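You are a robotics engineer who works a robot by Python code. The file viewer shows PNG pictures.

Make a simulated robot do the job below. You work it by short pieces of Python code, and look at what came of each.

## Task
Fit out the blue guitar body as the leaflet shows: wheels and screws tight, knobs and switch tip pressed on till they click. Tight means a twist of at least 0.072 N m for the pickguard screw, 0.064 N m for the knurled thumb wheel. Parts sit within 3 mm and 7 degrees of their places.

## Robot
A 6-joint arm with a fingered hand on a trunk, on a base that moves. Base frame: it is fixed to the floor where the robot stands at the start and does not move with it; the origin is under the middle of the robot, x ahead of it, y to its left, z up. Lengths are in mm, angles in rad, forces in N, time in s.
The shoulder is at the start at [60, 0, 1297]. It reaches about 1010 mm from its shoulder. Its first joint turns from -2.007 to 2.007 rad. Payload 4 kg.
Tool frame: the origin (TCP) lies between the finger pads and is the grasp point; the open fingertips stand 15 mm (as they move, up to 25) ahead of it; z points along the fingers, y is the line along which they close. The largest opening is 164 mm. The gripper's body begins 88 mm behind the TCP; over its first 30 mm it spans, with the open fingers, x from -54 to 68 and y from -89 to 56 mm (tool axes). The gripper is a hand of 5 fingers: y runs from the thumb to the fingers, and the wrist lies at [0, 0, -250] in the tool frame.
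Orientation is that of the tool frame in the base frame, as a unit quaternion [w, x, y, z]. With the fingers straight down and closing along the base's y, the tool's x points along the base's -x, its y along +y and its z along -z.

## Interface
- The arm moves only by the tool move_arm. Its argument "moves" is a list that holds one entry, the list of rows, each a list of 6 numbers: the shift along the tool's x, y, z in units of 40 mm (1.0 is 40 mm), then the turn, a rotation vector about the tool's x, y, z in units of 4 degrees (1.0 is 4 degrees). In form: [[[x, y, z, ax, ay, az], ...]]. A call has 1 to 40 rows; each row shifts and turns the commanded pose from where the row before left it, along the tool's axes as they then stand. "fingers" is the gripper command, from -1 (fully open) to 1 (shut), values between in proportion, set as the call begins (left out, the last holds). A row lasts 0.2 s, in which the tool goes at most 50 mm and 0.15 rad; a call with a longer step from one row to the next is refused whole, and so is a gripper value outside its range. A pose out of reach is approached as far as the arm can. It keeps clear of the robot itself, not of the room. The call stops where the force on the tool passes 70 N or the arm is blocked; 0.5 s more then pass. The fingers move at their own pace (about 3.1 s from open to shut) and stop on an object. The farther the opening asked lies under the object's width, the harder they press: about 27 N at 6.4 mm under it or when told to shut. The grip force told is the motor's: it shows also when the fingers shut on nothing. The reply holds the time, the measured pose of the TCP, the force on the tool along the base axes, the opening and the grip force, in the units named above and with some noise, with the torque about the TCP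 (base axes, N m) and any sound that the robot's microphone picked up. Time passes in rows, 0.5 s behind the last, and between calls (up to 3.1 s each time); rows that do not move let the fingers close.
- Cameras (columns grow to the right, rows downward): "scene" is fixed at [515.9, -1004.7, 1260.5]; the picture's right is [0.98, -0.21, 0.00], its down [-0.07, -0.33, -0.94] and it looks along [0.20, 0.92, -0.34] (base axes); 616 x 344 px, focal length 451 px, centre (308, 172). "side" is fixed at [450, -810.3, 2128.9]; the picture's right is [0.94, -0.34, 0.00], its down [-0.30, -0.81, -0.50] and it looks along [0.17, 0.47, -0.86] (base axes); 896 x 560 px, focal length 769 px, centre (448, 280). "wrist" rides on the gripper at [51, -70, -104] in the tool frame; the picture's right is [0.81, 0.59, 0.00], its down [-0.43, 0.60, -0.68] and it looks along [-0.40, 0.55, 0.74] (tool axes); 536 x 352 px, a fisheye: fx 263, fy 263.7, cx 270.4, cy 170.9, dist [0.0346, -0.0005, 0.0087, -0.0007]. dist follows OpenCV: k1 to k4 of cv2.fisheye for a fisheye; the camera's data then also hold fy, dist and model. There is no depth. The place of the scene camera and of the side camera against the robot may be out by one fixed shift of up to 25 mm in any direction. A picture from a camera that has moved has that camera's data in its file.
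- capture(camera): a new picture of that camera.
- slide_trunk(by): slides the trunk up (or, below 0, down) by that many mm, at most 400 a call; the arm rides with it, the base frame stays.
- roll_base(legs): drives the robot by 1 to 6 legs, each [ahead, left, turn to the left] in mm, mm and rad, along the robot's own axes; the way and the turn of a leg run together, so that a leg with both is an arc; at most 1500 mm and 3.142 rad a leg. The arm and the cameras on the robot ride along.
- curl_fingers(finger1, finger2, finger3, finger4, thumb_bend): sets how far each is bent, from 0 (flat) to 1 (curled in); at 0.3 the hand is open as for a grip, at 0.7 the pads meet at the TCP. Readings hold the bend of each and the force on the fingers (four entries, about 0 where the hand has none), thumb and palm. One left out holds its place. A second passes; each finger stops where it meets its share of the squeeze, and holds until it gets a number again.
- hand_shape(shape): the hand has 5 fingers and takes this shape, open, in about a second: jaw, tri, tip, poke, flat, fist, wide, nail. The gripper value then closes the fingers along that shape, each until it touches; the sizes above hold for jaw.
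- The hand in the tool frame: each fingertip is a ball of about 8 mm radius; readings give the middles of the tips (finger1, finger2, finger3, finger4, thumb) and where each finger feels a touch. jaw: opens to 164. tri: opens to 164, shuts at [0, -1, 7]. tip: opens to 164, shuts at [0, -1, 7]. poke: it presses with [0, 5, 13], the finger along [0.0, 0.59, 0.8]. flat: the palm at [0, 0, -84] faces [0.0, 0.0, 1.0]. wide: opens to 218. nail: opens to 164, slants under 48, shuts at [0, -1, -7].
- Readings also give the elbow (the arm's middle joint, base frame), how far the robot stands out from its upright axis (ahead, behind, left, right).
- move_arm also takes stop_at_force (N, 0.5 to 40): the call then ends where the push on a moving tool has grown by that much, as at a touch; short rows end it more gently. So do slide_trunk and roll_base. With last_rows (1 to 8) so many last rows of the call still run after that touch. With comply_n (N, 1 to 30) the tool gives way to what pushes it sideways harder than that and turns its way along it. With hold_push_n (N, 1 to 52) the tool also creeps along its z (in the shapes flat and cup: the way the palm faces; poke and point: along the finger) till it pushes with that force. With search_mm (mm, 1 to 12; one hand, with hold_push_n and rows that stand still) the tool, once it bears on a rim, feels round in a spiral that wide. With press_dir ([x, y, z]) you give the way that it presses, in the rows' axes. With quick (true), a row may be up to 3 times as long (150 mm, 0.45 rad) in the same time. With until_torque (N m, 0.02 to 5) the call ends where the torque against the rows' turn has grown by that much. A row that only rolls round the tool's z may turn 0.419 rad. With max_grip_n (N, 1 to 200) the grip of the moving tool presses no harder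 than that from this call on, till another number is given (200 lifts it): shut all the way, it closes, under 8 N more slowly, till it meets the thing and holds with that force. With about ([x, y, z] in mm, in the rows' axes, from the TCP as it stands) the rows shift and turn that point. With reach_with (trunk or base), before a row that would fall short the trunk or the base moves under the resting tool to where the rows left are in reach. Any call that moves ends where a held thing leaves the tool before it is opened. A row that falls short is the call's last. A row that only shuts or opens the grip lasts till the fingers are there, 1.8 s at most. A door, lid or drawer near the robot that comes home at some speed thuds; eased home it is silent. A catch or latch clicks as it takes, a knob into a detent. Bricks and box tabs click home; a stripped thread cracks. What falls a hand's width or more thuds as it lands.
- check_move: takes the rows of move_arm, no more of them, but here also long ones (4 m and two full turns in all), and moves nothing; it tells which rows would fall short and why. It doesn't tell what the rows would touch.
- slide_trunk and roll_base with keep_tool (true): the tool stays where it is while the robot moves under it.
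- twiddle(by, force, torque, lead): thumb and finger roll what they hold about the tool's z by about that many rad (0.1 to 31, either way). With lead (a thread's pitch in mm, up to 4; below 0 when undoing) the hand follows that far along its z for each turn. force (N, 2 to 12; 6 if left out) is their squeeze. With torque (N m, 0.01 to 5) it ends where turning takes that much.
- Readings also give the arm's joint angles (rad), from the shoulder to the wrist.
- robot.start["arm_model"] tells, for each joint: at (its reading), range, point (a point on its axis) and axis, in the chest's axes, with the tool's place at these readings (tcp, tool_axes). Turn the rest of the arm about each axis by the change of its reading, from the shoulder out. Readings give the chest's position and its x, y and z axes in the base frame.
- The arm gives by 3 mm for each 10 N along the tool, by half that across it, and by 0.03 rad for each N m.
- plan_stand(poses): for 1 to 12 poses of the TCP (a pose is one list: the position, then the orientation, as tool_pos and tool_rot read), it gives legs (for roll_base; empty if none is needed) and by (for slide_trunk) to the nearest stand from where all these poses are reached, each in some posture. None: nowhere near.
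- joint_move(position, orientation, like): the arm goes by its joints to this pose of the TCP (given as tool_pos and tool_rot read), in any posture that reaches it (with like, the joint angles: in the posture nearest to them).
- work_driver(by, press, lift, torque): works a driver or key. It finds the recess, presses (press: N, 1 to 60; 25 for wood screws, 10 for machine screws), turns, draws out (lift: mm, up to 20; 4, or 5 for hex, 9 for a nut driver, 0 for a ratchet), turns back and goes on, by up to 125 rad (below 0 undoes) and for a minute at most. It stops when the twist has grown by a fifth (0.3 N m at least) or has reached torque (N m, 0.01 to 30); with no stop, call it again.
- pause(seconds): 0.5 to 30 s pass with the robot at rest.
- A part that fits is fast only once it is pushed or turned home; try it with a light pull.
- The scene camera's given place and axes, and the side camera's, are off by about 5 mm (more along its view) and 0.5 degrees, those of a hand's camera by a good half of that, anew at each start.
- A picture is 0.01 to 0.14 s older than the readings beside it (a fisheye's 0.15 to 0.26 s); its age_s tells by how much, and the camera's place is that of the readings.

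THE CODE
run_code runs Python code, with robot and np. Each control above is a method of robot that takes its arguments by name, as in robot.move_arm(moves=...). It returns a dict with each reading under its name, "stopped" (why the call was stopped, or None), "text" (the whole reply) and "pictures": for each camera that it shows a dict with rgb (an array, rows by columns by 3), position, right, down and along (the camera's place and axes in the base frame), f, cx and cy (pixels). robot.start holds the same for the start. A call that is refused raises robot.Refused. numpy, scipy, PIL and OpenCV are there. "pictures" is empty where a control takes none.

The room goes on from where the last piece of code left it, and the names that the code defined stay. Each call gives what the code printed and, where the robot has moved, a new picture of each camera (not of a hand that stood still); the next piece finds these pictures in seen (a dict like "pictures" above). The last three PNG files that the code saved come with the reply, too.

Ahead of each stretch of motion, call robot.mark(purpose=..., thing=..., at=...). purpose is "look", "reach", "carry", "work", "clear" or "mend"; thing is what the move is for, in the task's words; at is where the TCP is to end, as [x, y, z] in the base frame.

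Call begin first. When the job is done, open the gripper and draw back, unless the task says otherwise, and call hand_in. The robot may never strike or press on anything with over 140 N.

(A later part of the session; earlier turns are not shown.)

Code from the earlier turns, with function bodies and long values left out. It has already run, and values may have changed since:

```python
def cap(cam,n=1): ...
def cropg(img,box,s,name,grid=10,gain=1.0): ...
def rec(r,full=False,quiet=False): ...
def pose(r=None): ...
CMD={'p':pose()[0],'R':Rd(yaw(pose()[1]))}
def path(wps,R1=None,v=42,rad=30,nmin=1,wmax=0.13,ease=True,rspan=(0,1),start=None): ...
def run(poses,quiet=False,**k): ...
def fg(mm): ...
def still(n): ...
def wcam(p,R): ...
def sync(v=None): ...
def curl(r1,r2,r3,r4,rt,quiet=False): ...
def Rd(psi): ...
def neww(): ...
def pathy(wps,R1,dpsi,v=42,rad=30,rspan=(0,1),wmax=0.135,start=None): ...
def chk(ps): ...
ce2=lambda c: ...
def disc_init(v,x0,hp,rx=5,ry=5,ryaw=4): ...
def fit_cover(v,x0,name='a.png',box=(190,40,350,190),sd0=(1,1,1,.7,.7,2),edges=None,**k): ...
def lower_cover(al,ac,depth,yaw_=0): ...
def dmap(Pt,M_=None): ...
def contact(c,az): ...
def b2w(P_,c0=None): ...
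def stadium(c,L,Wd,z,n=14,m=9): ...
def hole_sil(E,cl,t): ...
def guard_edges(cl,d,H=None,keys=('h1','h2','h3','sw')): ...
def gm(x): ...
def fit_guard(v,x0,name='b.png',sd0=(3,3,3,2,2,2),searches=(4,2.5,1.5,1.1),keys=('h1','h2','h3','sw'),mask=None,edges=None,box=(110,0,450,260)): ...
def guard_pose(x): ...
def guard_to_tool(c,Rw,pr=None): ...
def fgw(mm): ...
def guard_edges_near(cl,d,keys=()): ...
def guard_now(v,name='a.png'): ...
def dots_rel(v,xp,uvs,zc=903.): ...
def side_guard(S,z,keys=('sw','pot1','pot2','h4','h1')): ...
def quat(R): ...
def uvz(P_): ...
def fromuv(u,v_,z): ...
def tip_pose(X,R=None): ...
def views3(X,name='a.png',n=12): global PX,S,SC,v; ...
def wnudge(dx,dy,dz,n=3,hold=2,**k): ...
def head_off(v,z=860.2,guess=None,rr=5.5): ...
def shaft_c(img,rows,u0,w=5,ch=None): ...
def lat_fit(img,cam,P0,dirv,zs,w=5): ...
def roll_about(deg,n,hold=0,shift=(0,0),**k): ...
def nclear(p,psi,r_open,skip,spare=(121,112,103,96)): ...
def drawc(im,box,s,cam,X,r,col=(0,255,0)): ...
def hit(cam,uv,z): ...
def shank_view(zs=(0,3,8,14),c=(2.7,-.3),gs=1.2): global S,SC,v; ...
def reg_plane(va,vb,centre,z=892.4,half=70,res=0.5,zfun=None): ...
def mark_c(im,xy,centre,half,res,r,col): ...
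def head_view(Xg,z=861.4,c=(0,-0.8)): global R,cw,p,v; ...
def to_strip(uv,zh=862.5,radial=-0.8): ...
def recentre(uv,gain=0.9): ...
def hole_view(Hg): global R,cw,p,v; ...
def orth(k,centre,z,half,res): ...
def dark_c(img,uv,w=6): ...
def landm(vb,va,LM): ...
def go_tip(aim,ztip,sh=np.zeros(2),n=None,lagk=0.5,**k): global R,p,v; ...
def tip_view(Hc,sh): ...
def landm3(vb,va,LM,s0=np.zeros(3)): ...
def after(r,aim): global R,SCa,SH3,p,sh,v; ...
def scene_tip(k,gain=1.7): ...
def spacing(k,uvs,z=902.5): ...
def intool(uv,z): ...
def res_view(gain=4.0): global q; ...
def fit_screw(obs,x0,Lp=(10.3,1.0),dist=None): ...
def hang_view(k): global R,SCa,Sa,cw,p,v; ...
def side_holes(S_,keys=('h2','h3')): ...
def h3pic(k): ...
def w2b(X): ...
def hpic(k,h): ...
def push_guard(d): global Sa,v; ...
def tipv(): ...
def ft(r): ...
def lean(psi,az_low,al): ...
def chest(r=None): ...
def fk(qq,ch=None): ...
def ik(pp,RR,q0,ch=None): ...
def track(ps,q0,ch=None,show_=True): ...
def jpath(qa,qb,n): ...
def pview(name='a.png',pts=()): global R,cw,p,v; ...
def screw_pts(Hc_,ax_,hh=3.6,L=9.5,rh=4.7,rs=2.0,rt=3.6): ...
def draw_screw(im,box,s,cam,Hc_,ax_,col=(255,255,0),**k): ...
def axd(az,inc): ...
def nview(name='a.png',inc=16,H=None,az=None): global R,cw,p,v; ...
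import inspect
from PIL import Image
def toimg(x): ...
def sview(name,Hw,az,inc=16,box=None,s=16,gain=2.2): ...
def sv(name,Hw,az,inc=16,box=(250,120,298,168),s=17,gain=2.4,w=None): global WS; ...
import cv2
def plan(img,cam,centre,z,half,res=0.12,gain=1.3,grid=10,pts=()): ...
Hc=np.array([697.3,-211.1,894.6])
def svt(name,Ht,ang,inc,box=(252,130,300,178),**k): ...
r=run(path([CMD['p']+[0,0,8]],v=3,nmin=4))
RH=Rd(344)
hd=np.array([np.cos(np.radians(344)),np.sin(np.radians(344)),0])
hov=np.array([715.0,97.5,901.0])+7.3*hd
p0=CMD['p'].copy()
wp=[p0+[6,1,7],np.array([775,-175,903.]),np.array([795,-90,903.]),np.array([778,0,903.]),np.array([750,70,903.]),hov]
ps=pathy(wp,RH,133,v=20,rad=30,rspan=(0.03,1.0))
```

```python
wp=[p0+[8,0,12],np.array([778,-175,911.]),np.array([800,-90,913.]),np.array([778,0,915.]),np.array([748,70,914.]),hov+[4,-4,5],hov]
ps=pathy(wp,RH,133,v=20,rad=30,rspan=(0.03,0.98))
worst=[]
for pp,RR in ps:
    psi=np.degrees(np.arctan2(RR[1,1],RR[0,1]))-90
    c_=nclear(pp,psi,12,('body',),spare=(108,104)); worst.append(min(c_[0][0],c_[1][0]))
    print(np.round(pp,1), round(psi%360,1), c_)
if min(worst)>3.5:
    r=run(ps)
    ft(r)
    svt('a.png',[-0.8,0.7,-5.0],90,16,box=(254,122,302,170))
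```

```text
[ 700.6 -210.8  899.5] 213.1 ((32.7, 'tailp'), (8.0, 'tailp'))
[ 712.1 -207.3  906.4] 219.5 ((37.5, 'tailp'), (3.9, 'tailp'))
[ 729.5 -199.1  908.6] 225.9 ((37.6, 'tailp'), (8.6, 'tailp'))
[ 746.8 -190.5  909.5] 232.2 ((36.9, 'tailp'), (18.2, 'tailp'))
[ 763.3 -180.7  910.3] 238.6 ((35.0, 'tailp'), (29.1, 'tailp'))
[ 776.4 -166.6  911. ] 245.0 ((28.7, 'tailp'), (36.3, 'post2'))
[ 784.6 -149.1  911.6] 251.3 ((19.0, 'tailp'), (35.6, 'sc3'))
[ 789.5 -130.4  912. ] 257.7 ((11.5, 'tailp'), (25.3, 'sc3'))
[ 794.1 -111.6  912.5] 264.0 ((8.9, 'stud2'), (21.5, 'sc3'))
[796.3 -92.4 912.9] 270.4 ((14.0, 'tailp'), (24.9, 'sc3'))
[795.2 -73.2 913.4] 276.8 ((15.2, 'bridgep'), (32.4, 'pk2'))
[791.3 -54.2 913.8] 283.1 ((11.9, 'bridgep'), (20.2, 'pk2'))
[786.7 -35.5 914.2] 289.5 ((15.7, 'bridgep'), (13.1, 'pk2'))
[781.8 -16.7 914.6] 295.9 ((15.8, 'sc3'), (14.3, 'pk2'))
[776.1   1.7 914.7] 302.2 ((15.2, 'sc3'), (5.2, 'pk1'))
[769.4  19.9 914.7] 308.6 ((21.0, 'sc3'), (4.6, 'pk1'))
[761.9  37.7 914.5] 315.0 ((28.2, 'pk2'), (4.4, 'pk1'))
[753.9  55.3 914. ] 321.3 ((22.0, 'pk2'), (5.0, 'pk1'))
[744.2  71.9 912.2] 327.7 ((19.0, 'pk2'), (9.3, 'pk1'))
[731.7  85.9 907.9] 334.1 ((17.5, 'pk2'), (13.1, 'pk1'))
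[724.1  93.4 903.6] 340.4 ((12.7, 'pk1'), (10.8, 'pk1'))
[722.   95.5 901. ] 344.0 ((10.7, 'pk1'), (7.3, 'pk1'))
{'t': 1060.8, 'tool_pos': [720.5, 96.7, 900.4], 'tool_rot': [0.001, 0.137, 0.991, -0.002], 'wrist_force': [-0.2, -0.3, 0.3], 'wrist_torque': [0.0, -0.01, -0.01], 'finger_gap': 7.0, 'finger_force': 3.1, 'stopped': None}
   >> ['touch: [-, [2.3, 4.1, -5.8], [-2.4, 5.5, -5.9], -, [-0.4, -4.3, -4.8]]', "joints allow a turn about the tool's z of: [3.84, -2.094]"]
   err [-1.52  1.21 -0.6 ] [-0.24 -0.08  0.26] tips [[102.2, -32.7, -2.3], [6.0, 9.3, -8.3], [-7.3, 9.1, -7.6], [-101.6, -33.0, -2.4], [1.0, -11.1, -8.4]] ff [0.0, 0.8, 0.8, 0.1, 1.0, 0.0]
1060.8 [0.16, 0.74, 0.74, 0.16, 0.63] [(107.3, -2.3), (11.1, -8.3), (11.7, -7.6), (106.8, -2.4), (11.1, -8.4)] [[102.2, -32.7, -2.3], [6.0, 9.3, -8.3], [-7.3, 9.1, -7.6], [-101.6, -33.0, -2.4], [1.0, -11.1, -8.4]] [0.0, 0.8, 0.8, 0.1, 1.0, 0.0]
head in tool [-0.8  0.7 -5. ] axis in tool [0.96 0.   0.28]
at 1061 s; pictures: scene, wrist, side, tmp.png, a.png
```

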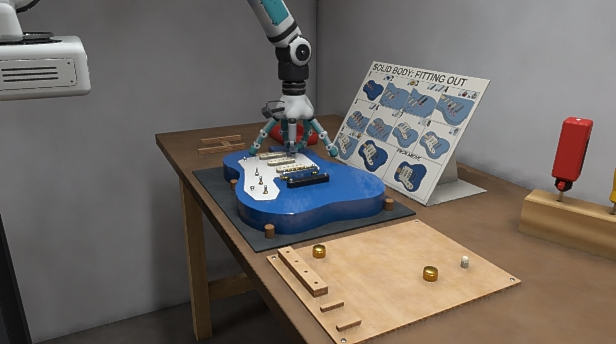

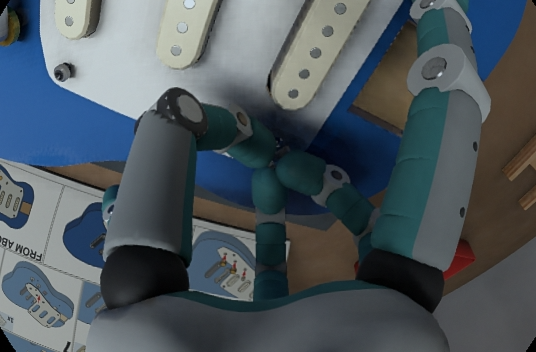

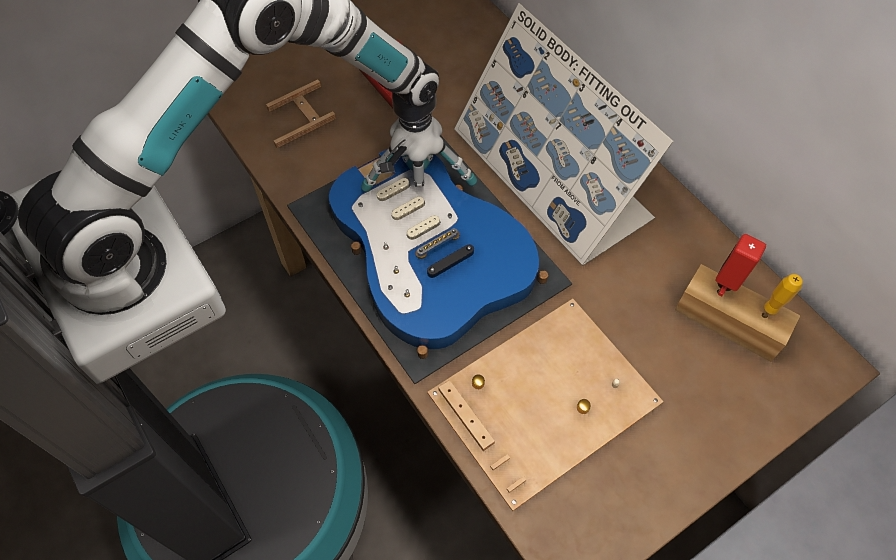

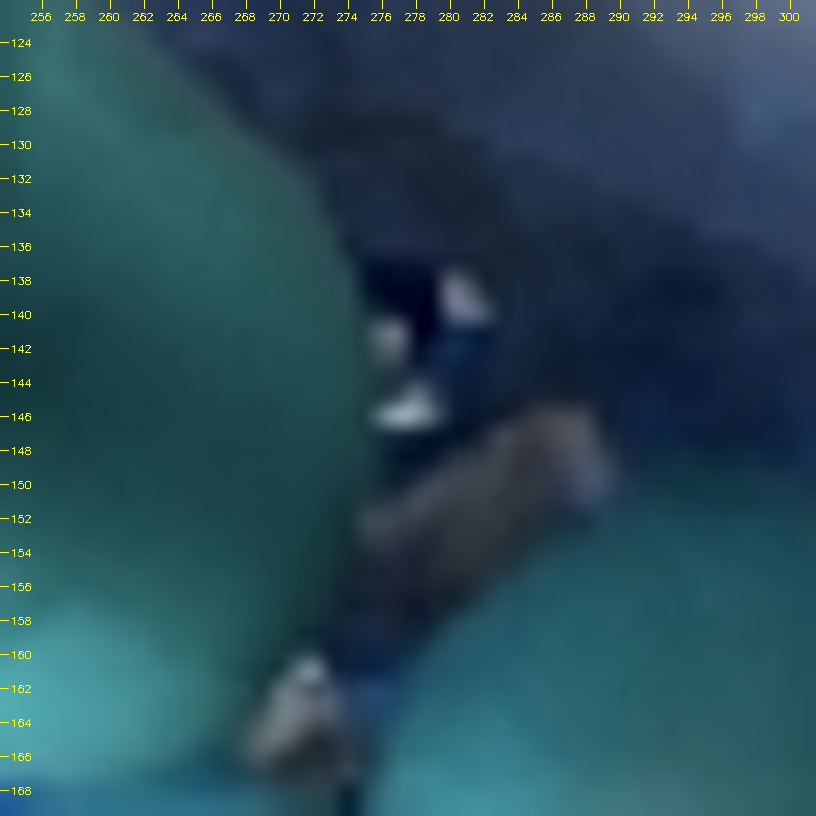

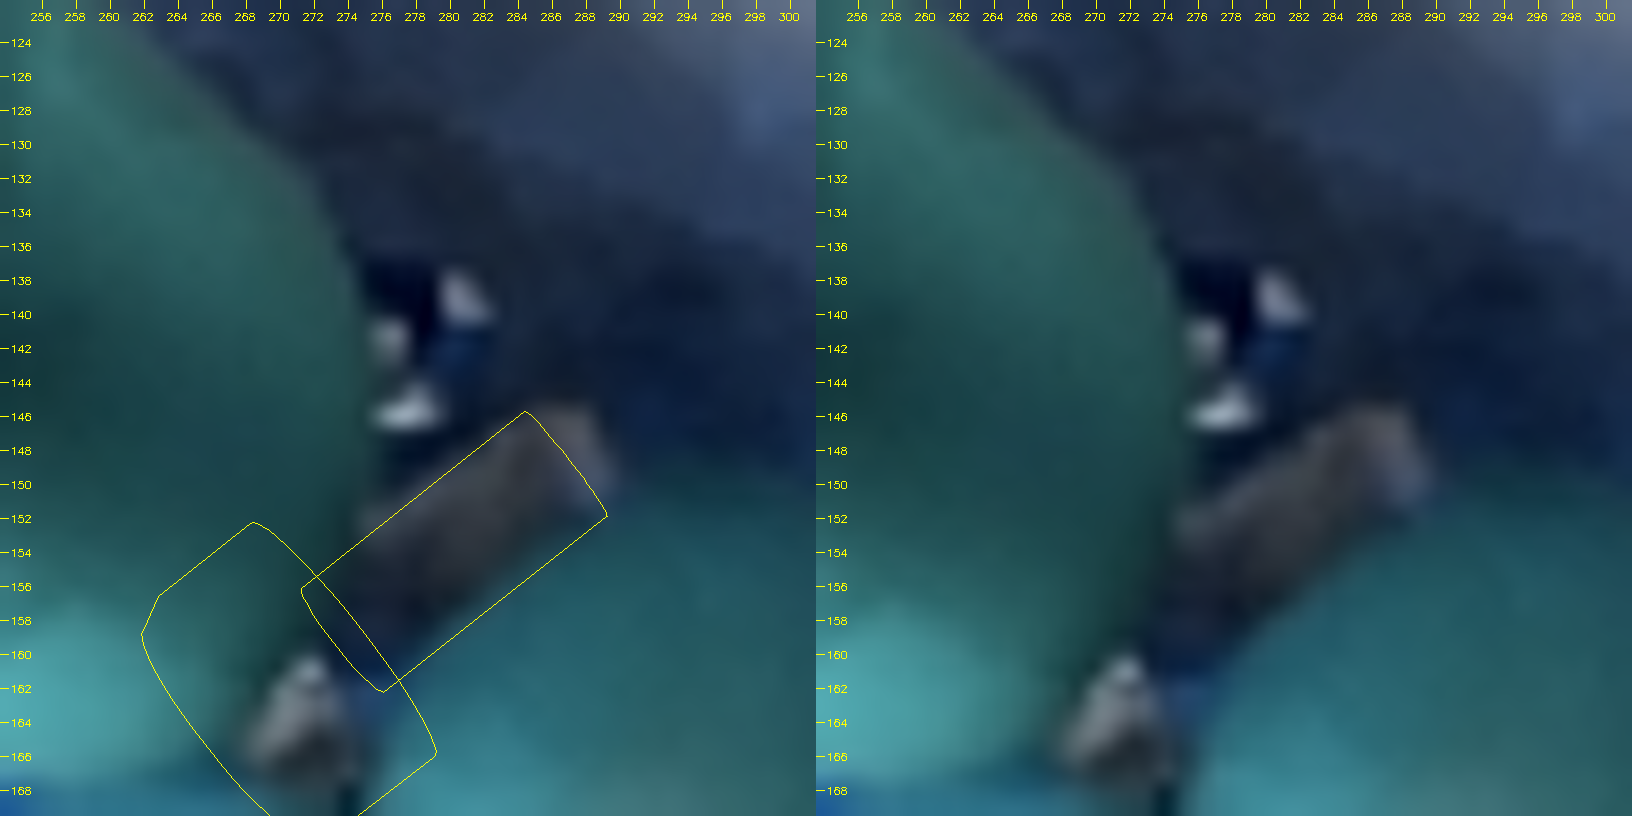

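```python
def hv(name,hole,Hw=None,az=None,inc=16,box=(254,122,302,170),s=17,gain=3.0,w=None,L=9.0):
    global WS
    if w is None: w=WS=cap('wrist',10)
    p,R=pose(); cw=wcam(p,R)
    cropg(w['f32'],box,s,'tmp.png',grid=2,gain=gain)
    im0=np.array(Image.open('tmp.png').convert('RGB')); im=im0.copy()
    a=np.radians(np.arange(0,360,10))
    for z_,col in ((892.4,(255,0,0)),):
        c=np.stack([hole[0]+3*np.cos(a),hole[1]+3*np.sin(a),np.full_like(a,z_)],-1)
        uv=(np.asarray(cw.proj(c))[:,:2]+0.5-np.array(box[:2]))*s
        cv2.polylines(im,[np.round(uv).astype(np.int32)],True,col,1)
    if Hw is not None:
        draw_screw(im,box,s,cw,np.array(Hw,float),axd(az,inc),L=L,hh=4.6,rh=4.5,rt=4.0)
        print('head in tool',np.round(R.T@(np.array(Hw)-p),2))
    Image.fromarray(np.hstack([im,im0])).save(name)
    import os; os.remove('tmp.png')
    print('hole in tool',np.round(R.T@(np.array([hole[0],hole[1],892.4])-p),2))
p,R=pose(); cw=wcam(p,R)
hole=hit(cw,(276.9,141.5),892.4); print(hole)
hv('a.png',hole,p+R@np.array([-0.5,0.4,-4.7]),344+180+1,17)
```

```text
[716.49  97.88 892.4 ]
head in tool [-0.5  0.4 -4.7]
hole in tool [4.2  0.08 7.99]
at 1061 s; pictures: a.png
```

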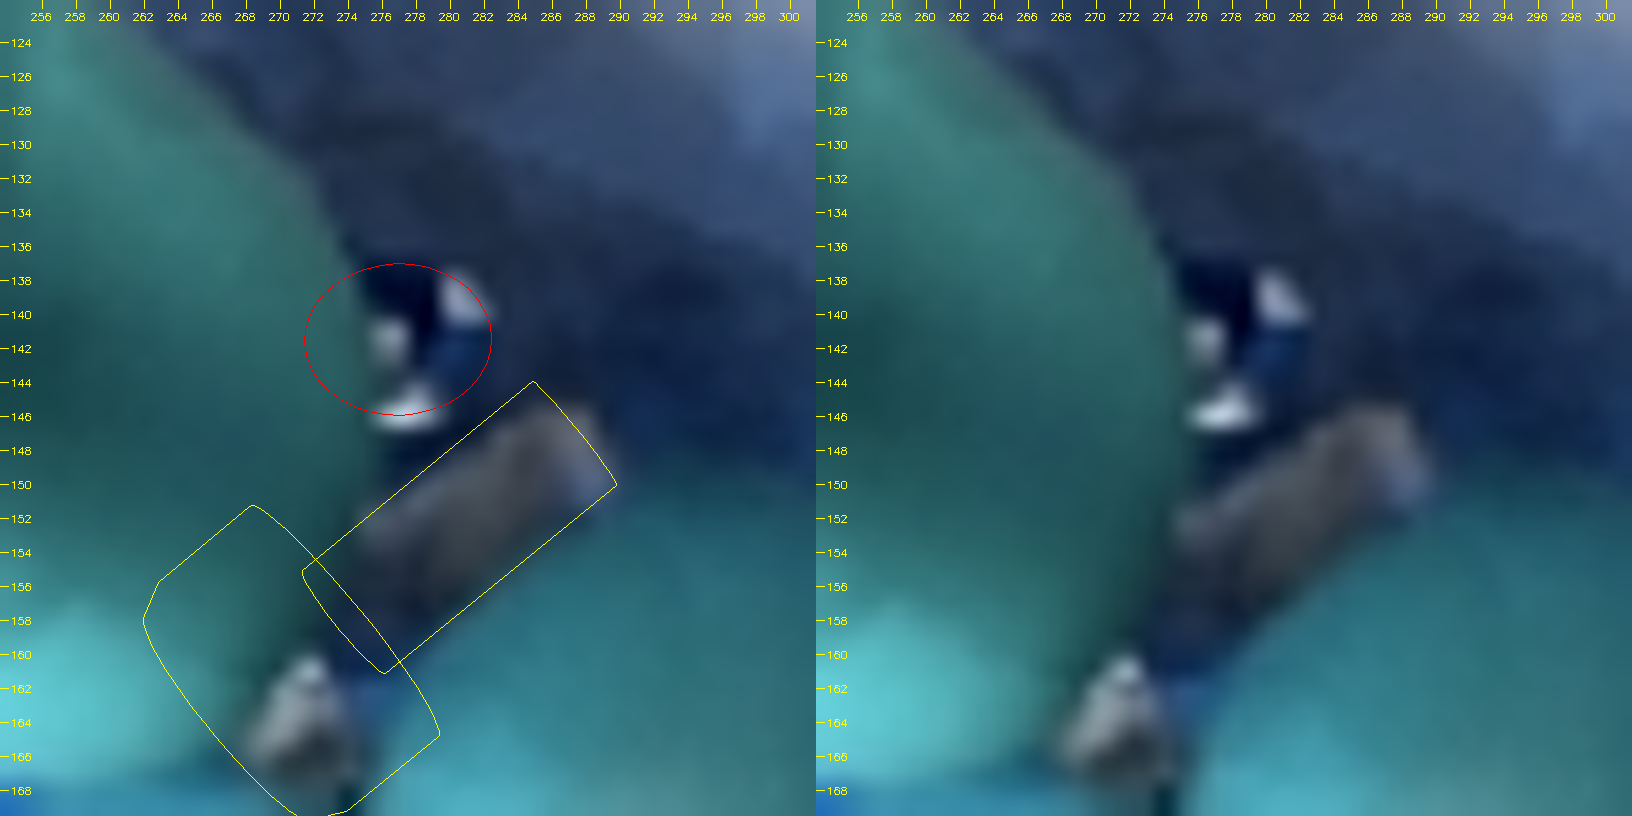

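```python
p,R=pose()
RH2=lean(344,2,3.5)
d=R@np.array([-3.8,-0.5,0]); d[2]=-6.0
r=run(path([CMD['p']+d],R1=RH2,v=3,nmin=4,rspan=(0,0.6)),stop_at_force=2.5)
ft(r)
p,R=pose()
hv('a.png',hole,p+R@np.array([-0.5,0.4,-4.7]),344+180,14,box=(256,126,304,174))
```

```text
{'t': 1062.7, 'tool_pos': [724.8, 95.3, 894.6], 'tool_rot': [-0.03, 0.137, 0.99, -0.006], 'wrist_force': [-0.2, 0.4, -0.4], 'wrist_torque': [0.0, -0.02, 0.02], 'finger_gap': 7.0, 'finger_force': 3.7, 'stopped': None}
   >> ['touch: [-, [3.1, 4.7, -5.1], [-1.8, 5.0, -6.2], -, [-0.2, -3.3, -5.1]]', "joints allow a turn about the tool's z of: [3.84, -2.094]"]
   err [-0.74  1.32 -0.4 ] [-0.07  0.    0.24] tips [[102.2, -32.7, -2.3], [6.0, 9.3, -8.3], [-7.3, 9.1, -7.6], [-101.6, -33.0, -2.4], [1.0, -11.1, -8.4]] ff [0.0, 0.8, 0.8, 0.0, 1.1, 0.0]
1062.7 [0.16, 0.74, 0.74, 0.16, 0.63] [(107.3, -2.3), (11.1, -8.3), (11.7, -7.6), (106.8, -2.4), (11.1, -8.4)] [[102.2, -32.7, -2.3], [6.0, 9.3, -8.3], [-7.3, 9.1, -7.6], [-101.6, -33.0, -2.4], [1.0, -11.1, -8.4]] [0.0, 0.8, 0.8, 0.0, 1.1, 0.0]
head in tool [-0.5  0.4 -4.7]
hole in tool [8.56 0.27 2.69]
at 1063 s; pictures: scene, wrist, side, a.png
```

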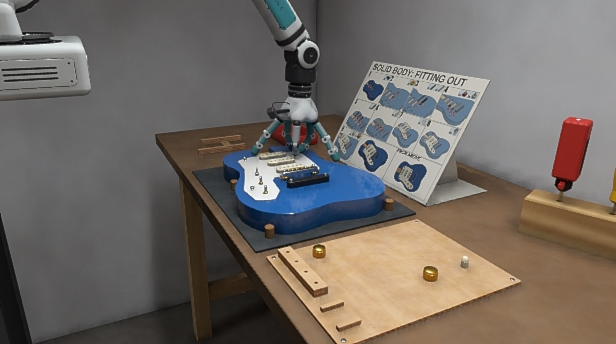

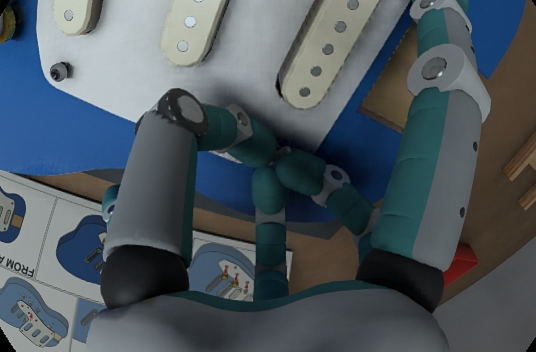

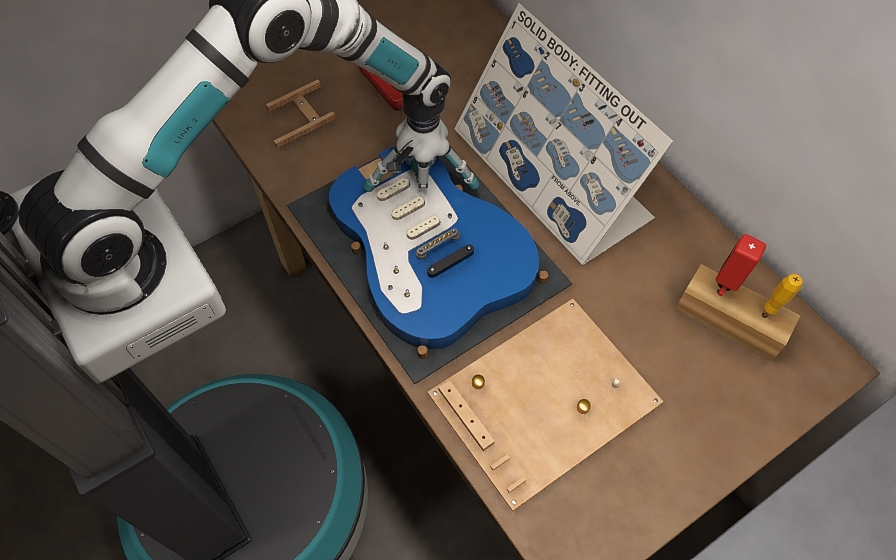

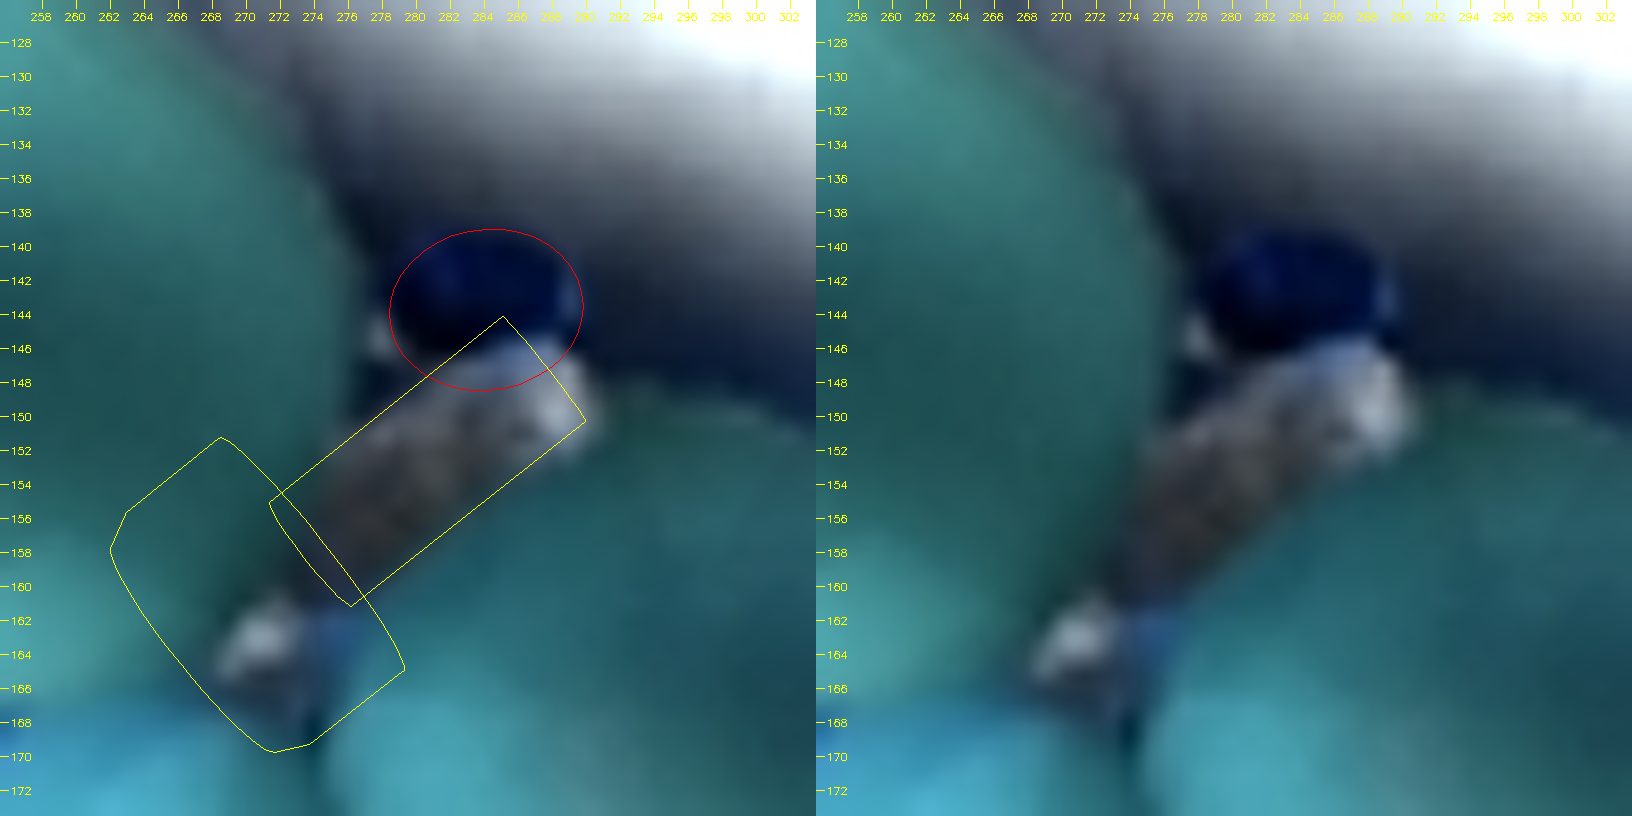

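```python
p,R=pose()
d=R@np.array([0.2,-0.5,0]); d[2]=-2.6
r=run(path([CMD['p']+d],v=1,nmin=3),stop_at_force=1.2)
ft(r)
p,R=pose()
hv('a.png',hole,p+R@np.array([-0.5,0.6,-4.7]),344+179,14,box=(256,126,304,174))
```

```text
{'t': 1064.2, 'tool_pos': [725.1, 94.2, 894.1], 'tool_rot': [-0.03, 0.137, 0.99, -0.006], 'wrist_force': [-0.1, 0.9, 0.0], 'wrist_torque': [-0.05, -0.03, -0.01], 'finger_gap': 6.0, 'finger_force': 2.8, 'stopped': "stopped in row 5: the force on the tool changed by as much as was asked; the commanded pose now lies on the row's line, as far along as the tool got"}
   >> ['touch: [-, [3.2, 2.8, -3.9], [-3.7, 4.2, -5.8], -, [0.2, -4.0, -5.6]]', "joints allow a turn about the tool's z of: [3.84, -2.094]", "stopped in row 5: the force on the tool changed by as much as was asked; the commanded pose now lies on the row's line, as far along as the tool got"]
   err [0. 0. 0.] [-0.07  0.    0.24] tips [[102.2, -32.7, -2.3], [5.7, 7.9, -9.9], [-7.3, 9.1, -7.6], [-101.6, -33.0, -2.4], [0.5, -8.8, -8.6]] ff [0.0, 0.8, 0.4, 0.0, 0.8, 0.0]
1064.2 [0.16, 0.75, 0.74, 0.16, 0.94] [(107.3, -2.3), (9.7, -9.9), (11.7, -7.6), (106.8, -2.4), (8.8, -8.6)] [[102.2, -32.7, -2.3], [5.7, 7.9, -9.9], [-7.3, 9.1, -7.6], [-101.6, -33.0, -2.4], [0.5, -8.8, -8.6]] [0.0, 0.8, 0.4, 0.0, 0.8, 0.0]
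head in tool [-0.5  0.6 -4.7]
hole in tool [9.17 1.24 2.21]
at 1064 s; pictures: scene, wrist, side, a.png
```

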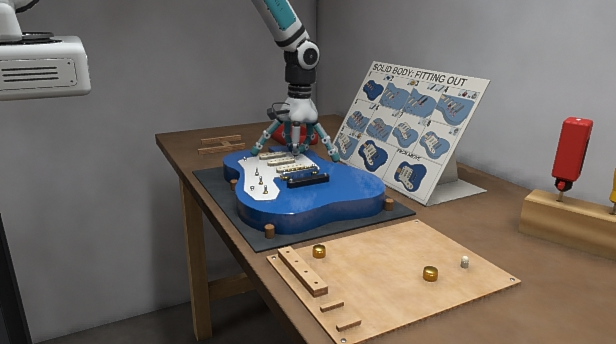

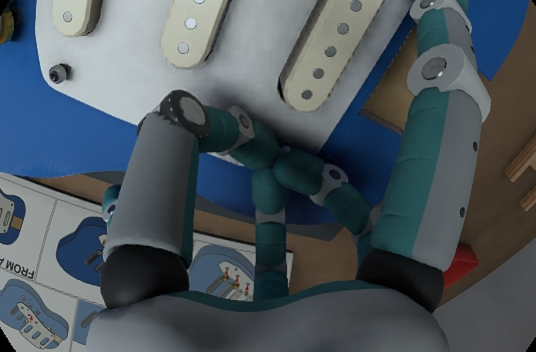

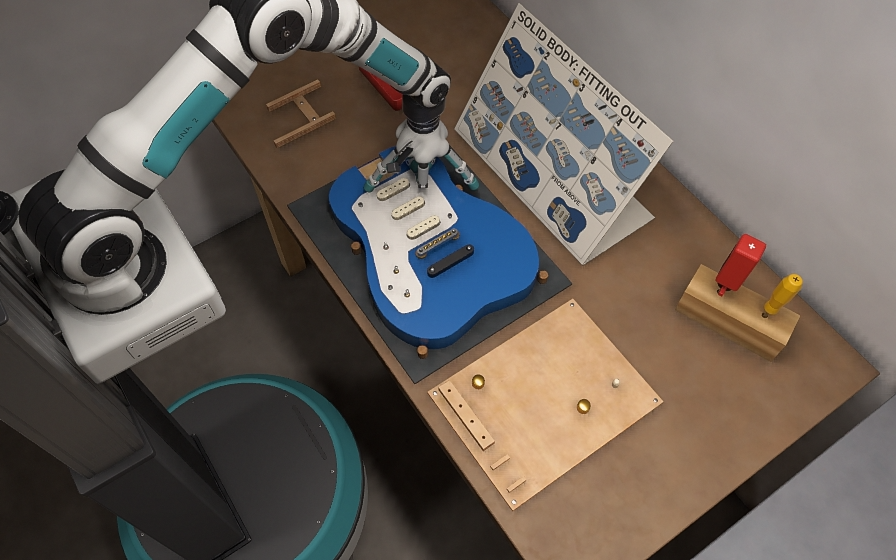

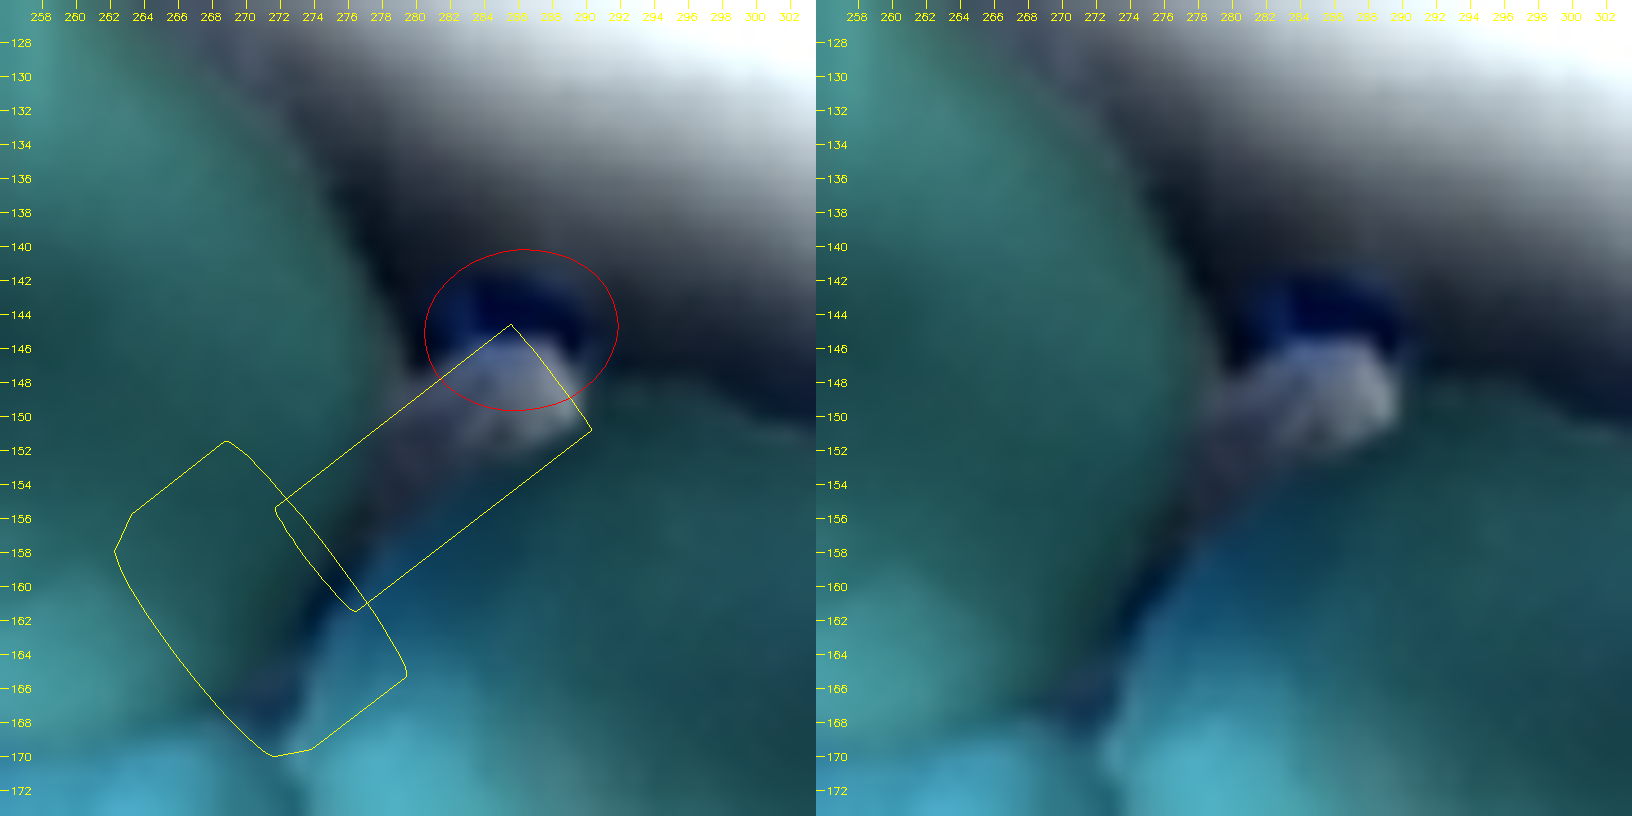

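```python
r=run(still(3),fingers=fg(15))
ft(r)
p,R=pose()
hv('a.png',hole,np.array([hole[0],hole[1],897.4])+8.0*hd,344+179,30,box=(256,126,304,174))
```

```text
{'t': 1065.7, 'tool_pos': [725.2, 94.2, 894.1], 'tool_rot': [-0.03, 0.137, 0.99, -0.006], 'wrist_force': [-0.6, -0.6, 1.9], 'wrist_torque': [0.04, 0.02, -0.02], 'finger_gap': 14.3, 'finger_force': 0.0, 'stopped': None}
   >> ['mean force: [-0.11, -0.23, -0.02]', "joints allow a turn about the tool's z of: [3.84, -2.094]"]
   err [0.1 0.  0. ] [-0.07  0.    0.24] tips [[111.8, -36.3, -9.9], [9.1, 12.9, -8.3], [-9.3, 12.1, -7.4], [-112.1, -36.9, -10.4], [-0.1, -15.3, -7.2]] ff [0.0, 0.1, 0.0, 0.1, 0.3, 0.1]
1065.7 [0.0, 0.72, 0.72, 0.0, 0.61] [(117.5, -9.9), (15.8, -8.3), (15.3, -7.4), (118.0, -10.4), (15.3, -7.2)] [[111.8, -36.3, -9.9], [9.1, 12.9, -8.3], [-9.3, 12.1, -7.4], [-112.1, -36.9, -10.4], [-0.1, -15.3, -7.2]] [0.0, 0.1, 0.0, 0.1, 0.3, 0.1]
head in tool [ 1.57  1.08 -3.24]
hole in tool [9.27 1.21 2.22]
at 1066 s; pictures: scene, wrist, side, a.png
```

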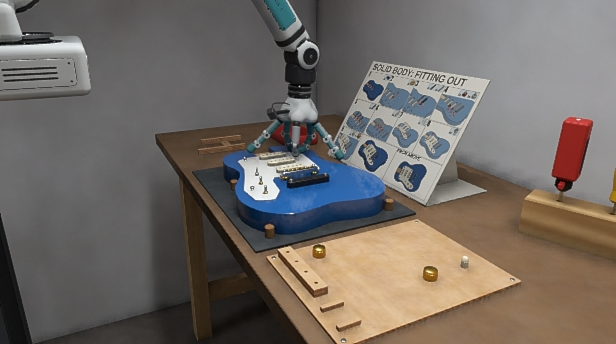

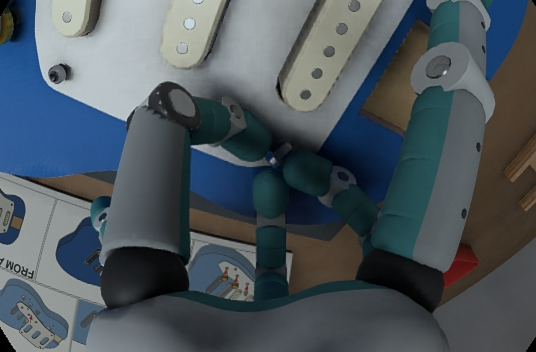

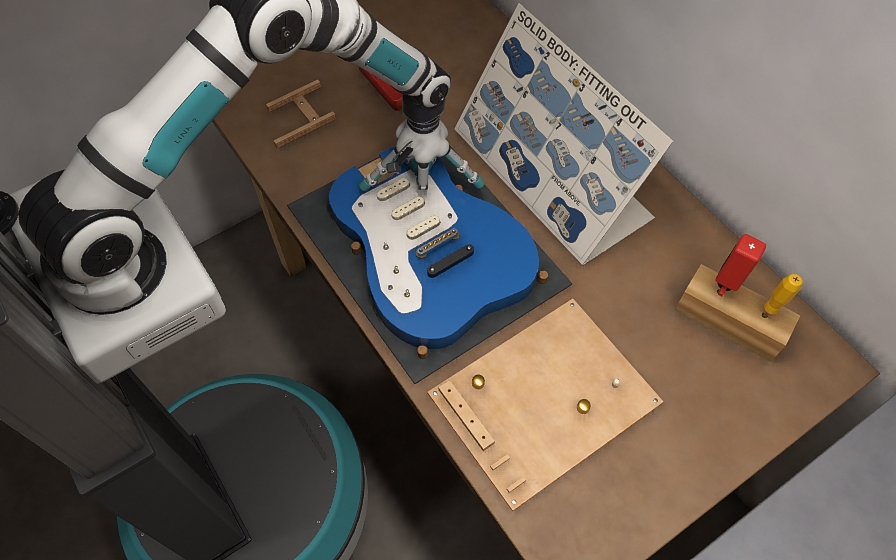

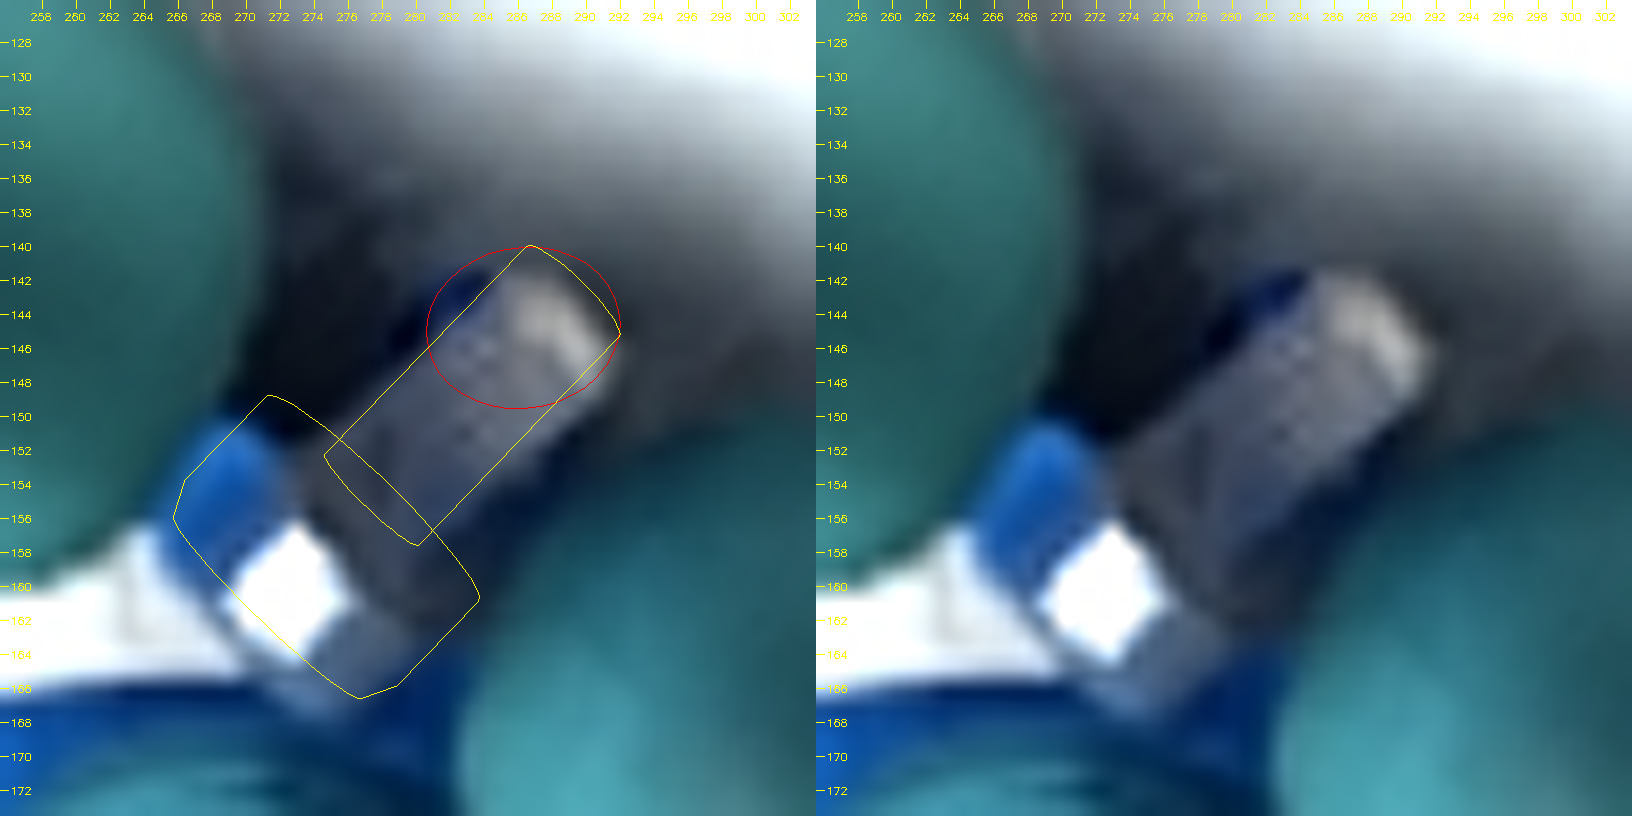

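```python
p,R=pose(); cw=wcam(p,R)
box=(258,132,298,172); s=14
cropg(WS['f32'],box,s,'tmp.png',grid=2,gain=2.6)
im0=np.array(Image.open('tmp.png').convert('RGB'))
hole2=hit(cw,(284.6,145.9),892.4); print(hole2, R.T@(hole2-p))
ims=[]
for inc in (16,25,33):
    Hz=892.4+4.5*np.cos(np.radians(inc))+2.3*np.sin(np.radians(inc))
    Hw=hit(cw,(273.0,158.5),Hz)
    # tip end centre
    from scipy.optimize import least_squares
    def res(x):
        return np.asarray(cw.proj(np.array([Hw+x[1]*axd(x[0],inc)])))[0,:2]-np.array([289.0,144.3])
    o=least_squares(res,[164,11.5]); print(inc,np.round(Hw,1),np.round(R.T@(Hw-p),2),o.x, 'tip',np.round(Hw+o.x[1]*axd(o.x[0],inc)-hole2,2))
    im=im0.copy(); draw_screw(im,box,s,cw,Hw,axd(o.x[0],inc),L=o.x[1]-2.3,hh=4.6,rh=4.5,rt=4.0)
    a=np.radians(np.arange(0,360,10)); c=np.stack([hole2[0]+3*np.cos(a),hole2[1]+3*np.sin(a),np.full_like(a,892.4)],-1)
    cv2.polylines(im,[np.round((np.asarray(cw.proj(c))[:,:2]+0.5-np.array(box[:2]))*s).astype(np.int32)],True,(255,0,0),1)
    ims.append(im)
Image.fromarray(np.hstack(ims)).save('a.png')
import os; os.remove('tmp.png')
```

```text
[717.54  97.61 892.4 ] [8.19 1.24 2.15]
16 [724.9  95.3 897.4] [ 0.83  0.94 -3.24] [166.42  11.09] tip [-3.04  0.24  1.9 ]
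25 [724.8  95.3 897.5] [ 0.87  0.88 -3.32] [160.69  11.2 ] tip [-2.31  1.04  0.32]
33 [724.8  95.3 897.4] [ 0.86  0.9  -3.3 ] [154.68  11.67] tip [-1.56  1.88 -1.33]
at 1066 s; pictures: a.png
```

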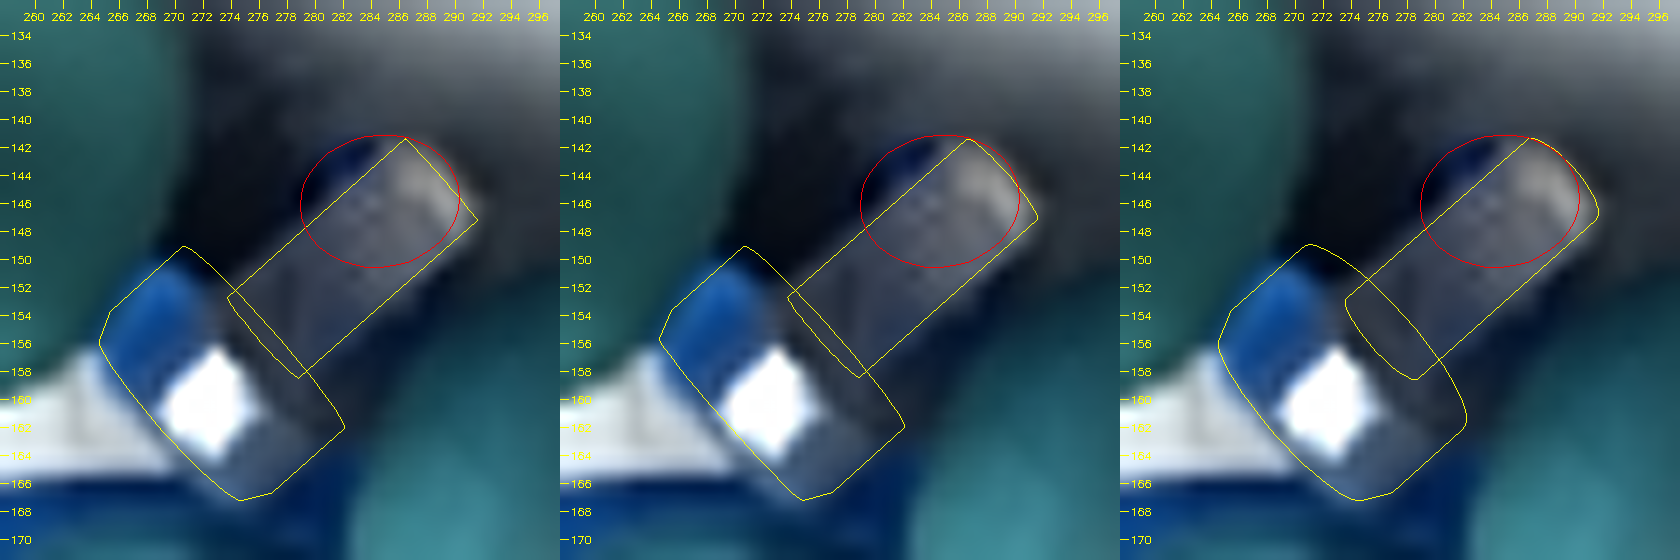

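```python
HOLE=hole2.copy(); HW=np.array([724.85,95.3,897.45])
RP=Rd(0)
robot.mark(purpose='reach',thing='pickguard screw',at=[725.0,95.0,908.0])
p0=CMD['p'].copy()
ps=path([p0+[0,0,12],np.array([729,94,928.])],R1=RP,v=12,rad=4,rspan=(0.35,1),nmin=4)
r=run(ps,max_grip_n=10)
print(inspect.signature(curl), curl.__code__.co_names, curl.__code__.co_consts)
r=rec(robot.curl_fingers(finger1=0,finger2=0,finger3=0,finger4=0.68,thumb_bend=0))
ft(r)
```

```text
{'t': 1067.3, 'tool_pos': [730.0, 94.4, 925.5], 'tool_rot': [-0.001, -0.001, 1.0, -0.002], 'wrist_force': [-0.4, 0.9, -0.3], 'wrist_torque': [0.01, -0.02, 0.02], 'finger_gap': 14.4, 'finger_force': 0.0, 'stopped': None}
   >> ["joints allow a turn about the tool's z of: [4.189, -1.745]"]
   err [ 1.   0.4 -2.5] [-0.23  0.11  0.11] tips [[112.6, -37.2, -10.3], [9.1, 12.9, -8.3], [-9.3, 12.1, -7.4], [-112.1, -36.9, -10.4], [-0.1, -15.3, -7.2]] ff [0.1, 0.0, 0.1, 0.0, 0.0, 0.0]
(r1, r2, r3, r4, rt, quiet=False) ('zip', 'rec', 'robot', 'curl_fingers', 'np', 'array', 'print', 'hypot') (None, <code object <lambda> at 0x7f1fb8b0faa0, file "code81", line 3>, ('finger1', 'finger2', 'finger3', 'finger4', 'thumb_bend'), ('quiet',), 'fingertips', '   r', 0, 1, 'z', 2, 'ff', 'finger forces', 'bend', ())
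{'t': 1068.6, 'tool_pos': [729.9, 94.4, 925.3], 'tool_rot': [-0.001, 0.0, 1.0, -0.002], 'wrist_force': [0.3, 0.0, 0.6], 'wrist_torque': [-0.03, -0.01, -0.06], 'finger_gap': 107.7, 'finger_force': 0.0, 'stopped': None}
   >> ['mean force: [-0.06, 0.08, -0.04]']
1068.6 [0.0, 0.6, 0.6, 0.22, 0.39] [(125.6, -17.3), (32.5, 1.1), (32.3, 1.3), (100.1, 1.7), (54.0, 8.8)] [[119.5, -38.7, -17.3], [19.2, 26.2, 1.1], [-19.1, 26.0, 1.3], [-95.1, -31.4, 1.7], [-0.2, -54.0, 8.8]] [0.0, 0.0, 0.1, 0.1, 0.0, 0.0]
at 1069 s; pictures: scene, wrist, side
```

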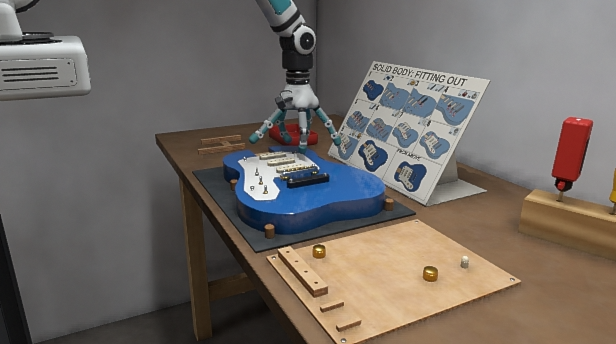

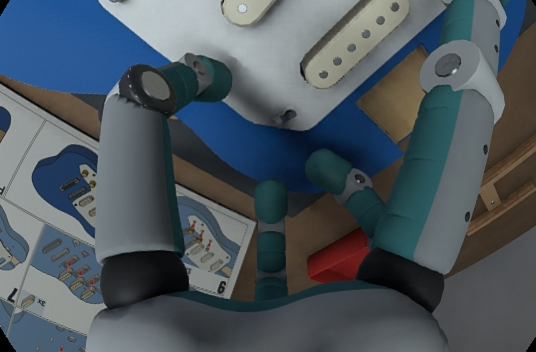

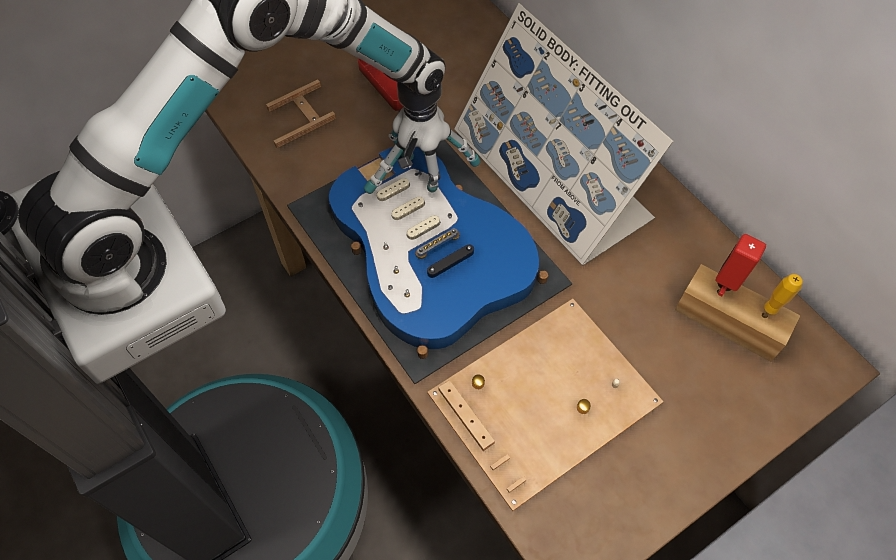

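```python
p,R=pose(); cw=wcam(p,R)
u=np.asarray(cw.proj(np.array([(HW+HOLE)/2])))[0,:2]; print(u)
bx=(int(u[0])-20,int(u[1])-20,int(u[0])+20,int(u[1])+20)
hv('a.png',HOLE,HW,162.6,22,box=bx,s=20,gain=1.8,L=8.9)
V1=dict(w=WS,p=p.copy(),R=R.copy())
r=rec(robot.curl_fingers(finger1=0,finger2=0,finger3=0,finger4=0.68,thumb_bend=0),quiet=True); ft(r)
r=rec(robot.pause(seconds=1.0),quiet=True); ft(r)
```

```text
[284.07 118.7 ]
head in tool [ 4.99  1.01 27.86]
hole in tool [12.3   3.34 32.91]
1069.9 [0.0, 0.46, 0.45, 0.37, 0.37] [(125.9, -18.2), (57.3, 5.9), (58.0, 6.2), (74.7, 11.3), (96.9, -0.8)] [[120.2, -37.3, -18.2], [33.5, 46.5, 5.9], [-33.9, 47.1, 6.2], [-70.9, -23.6, 11.3], [0.4, -96.9, -0.8]] [0.1, 0.1, 0.0, 0.0, 0.0, 0.0]
1070.9 [0.0, 0.36, 0.35, 0.47, 0.18] [(125.9, -18.2), (77.1, 3.8), (80.2, 5.5), (53.0, 13.0), (110.0, -6.9)] [[120.2, -37.3, -18.2], [45.7, 62.1, 3.8], [-46.9, 65.1, 5.5], [-50.1, -17.4, 13.0], [-0.6, -110.0, -6.9]] [0.1, 0.1, 0.1, 0.0, 0.0, 0.1]
at 1071 s; pictures: scene, wrist, side, a.png
```

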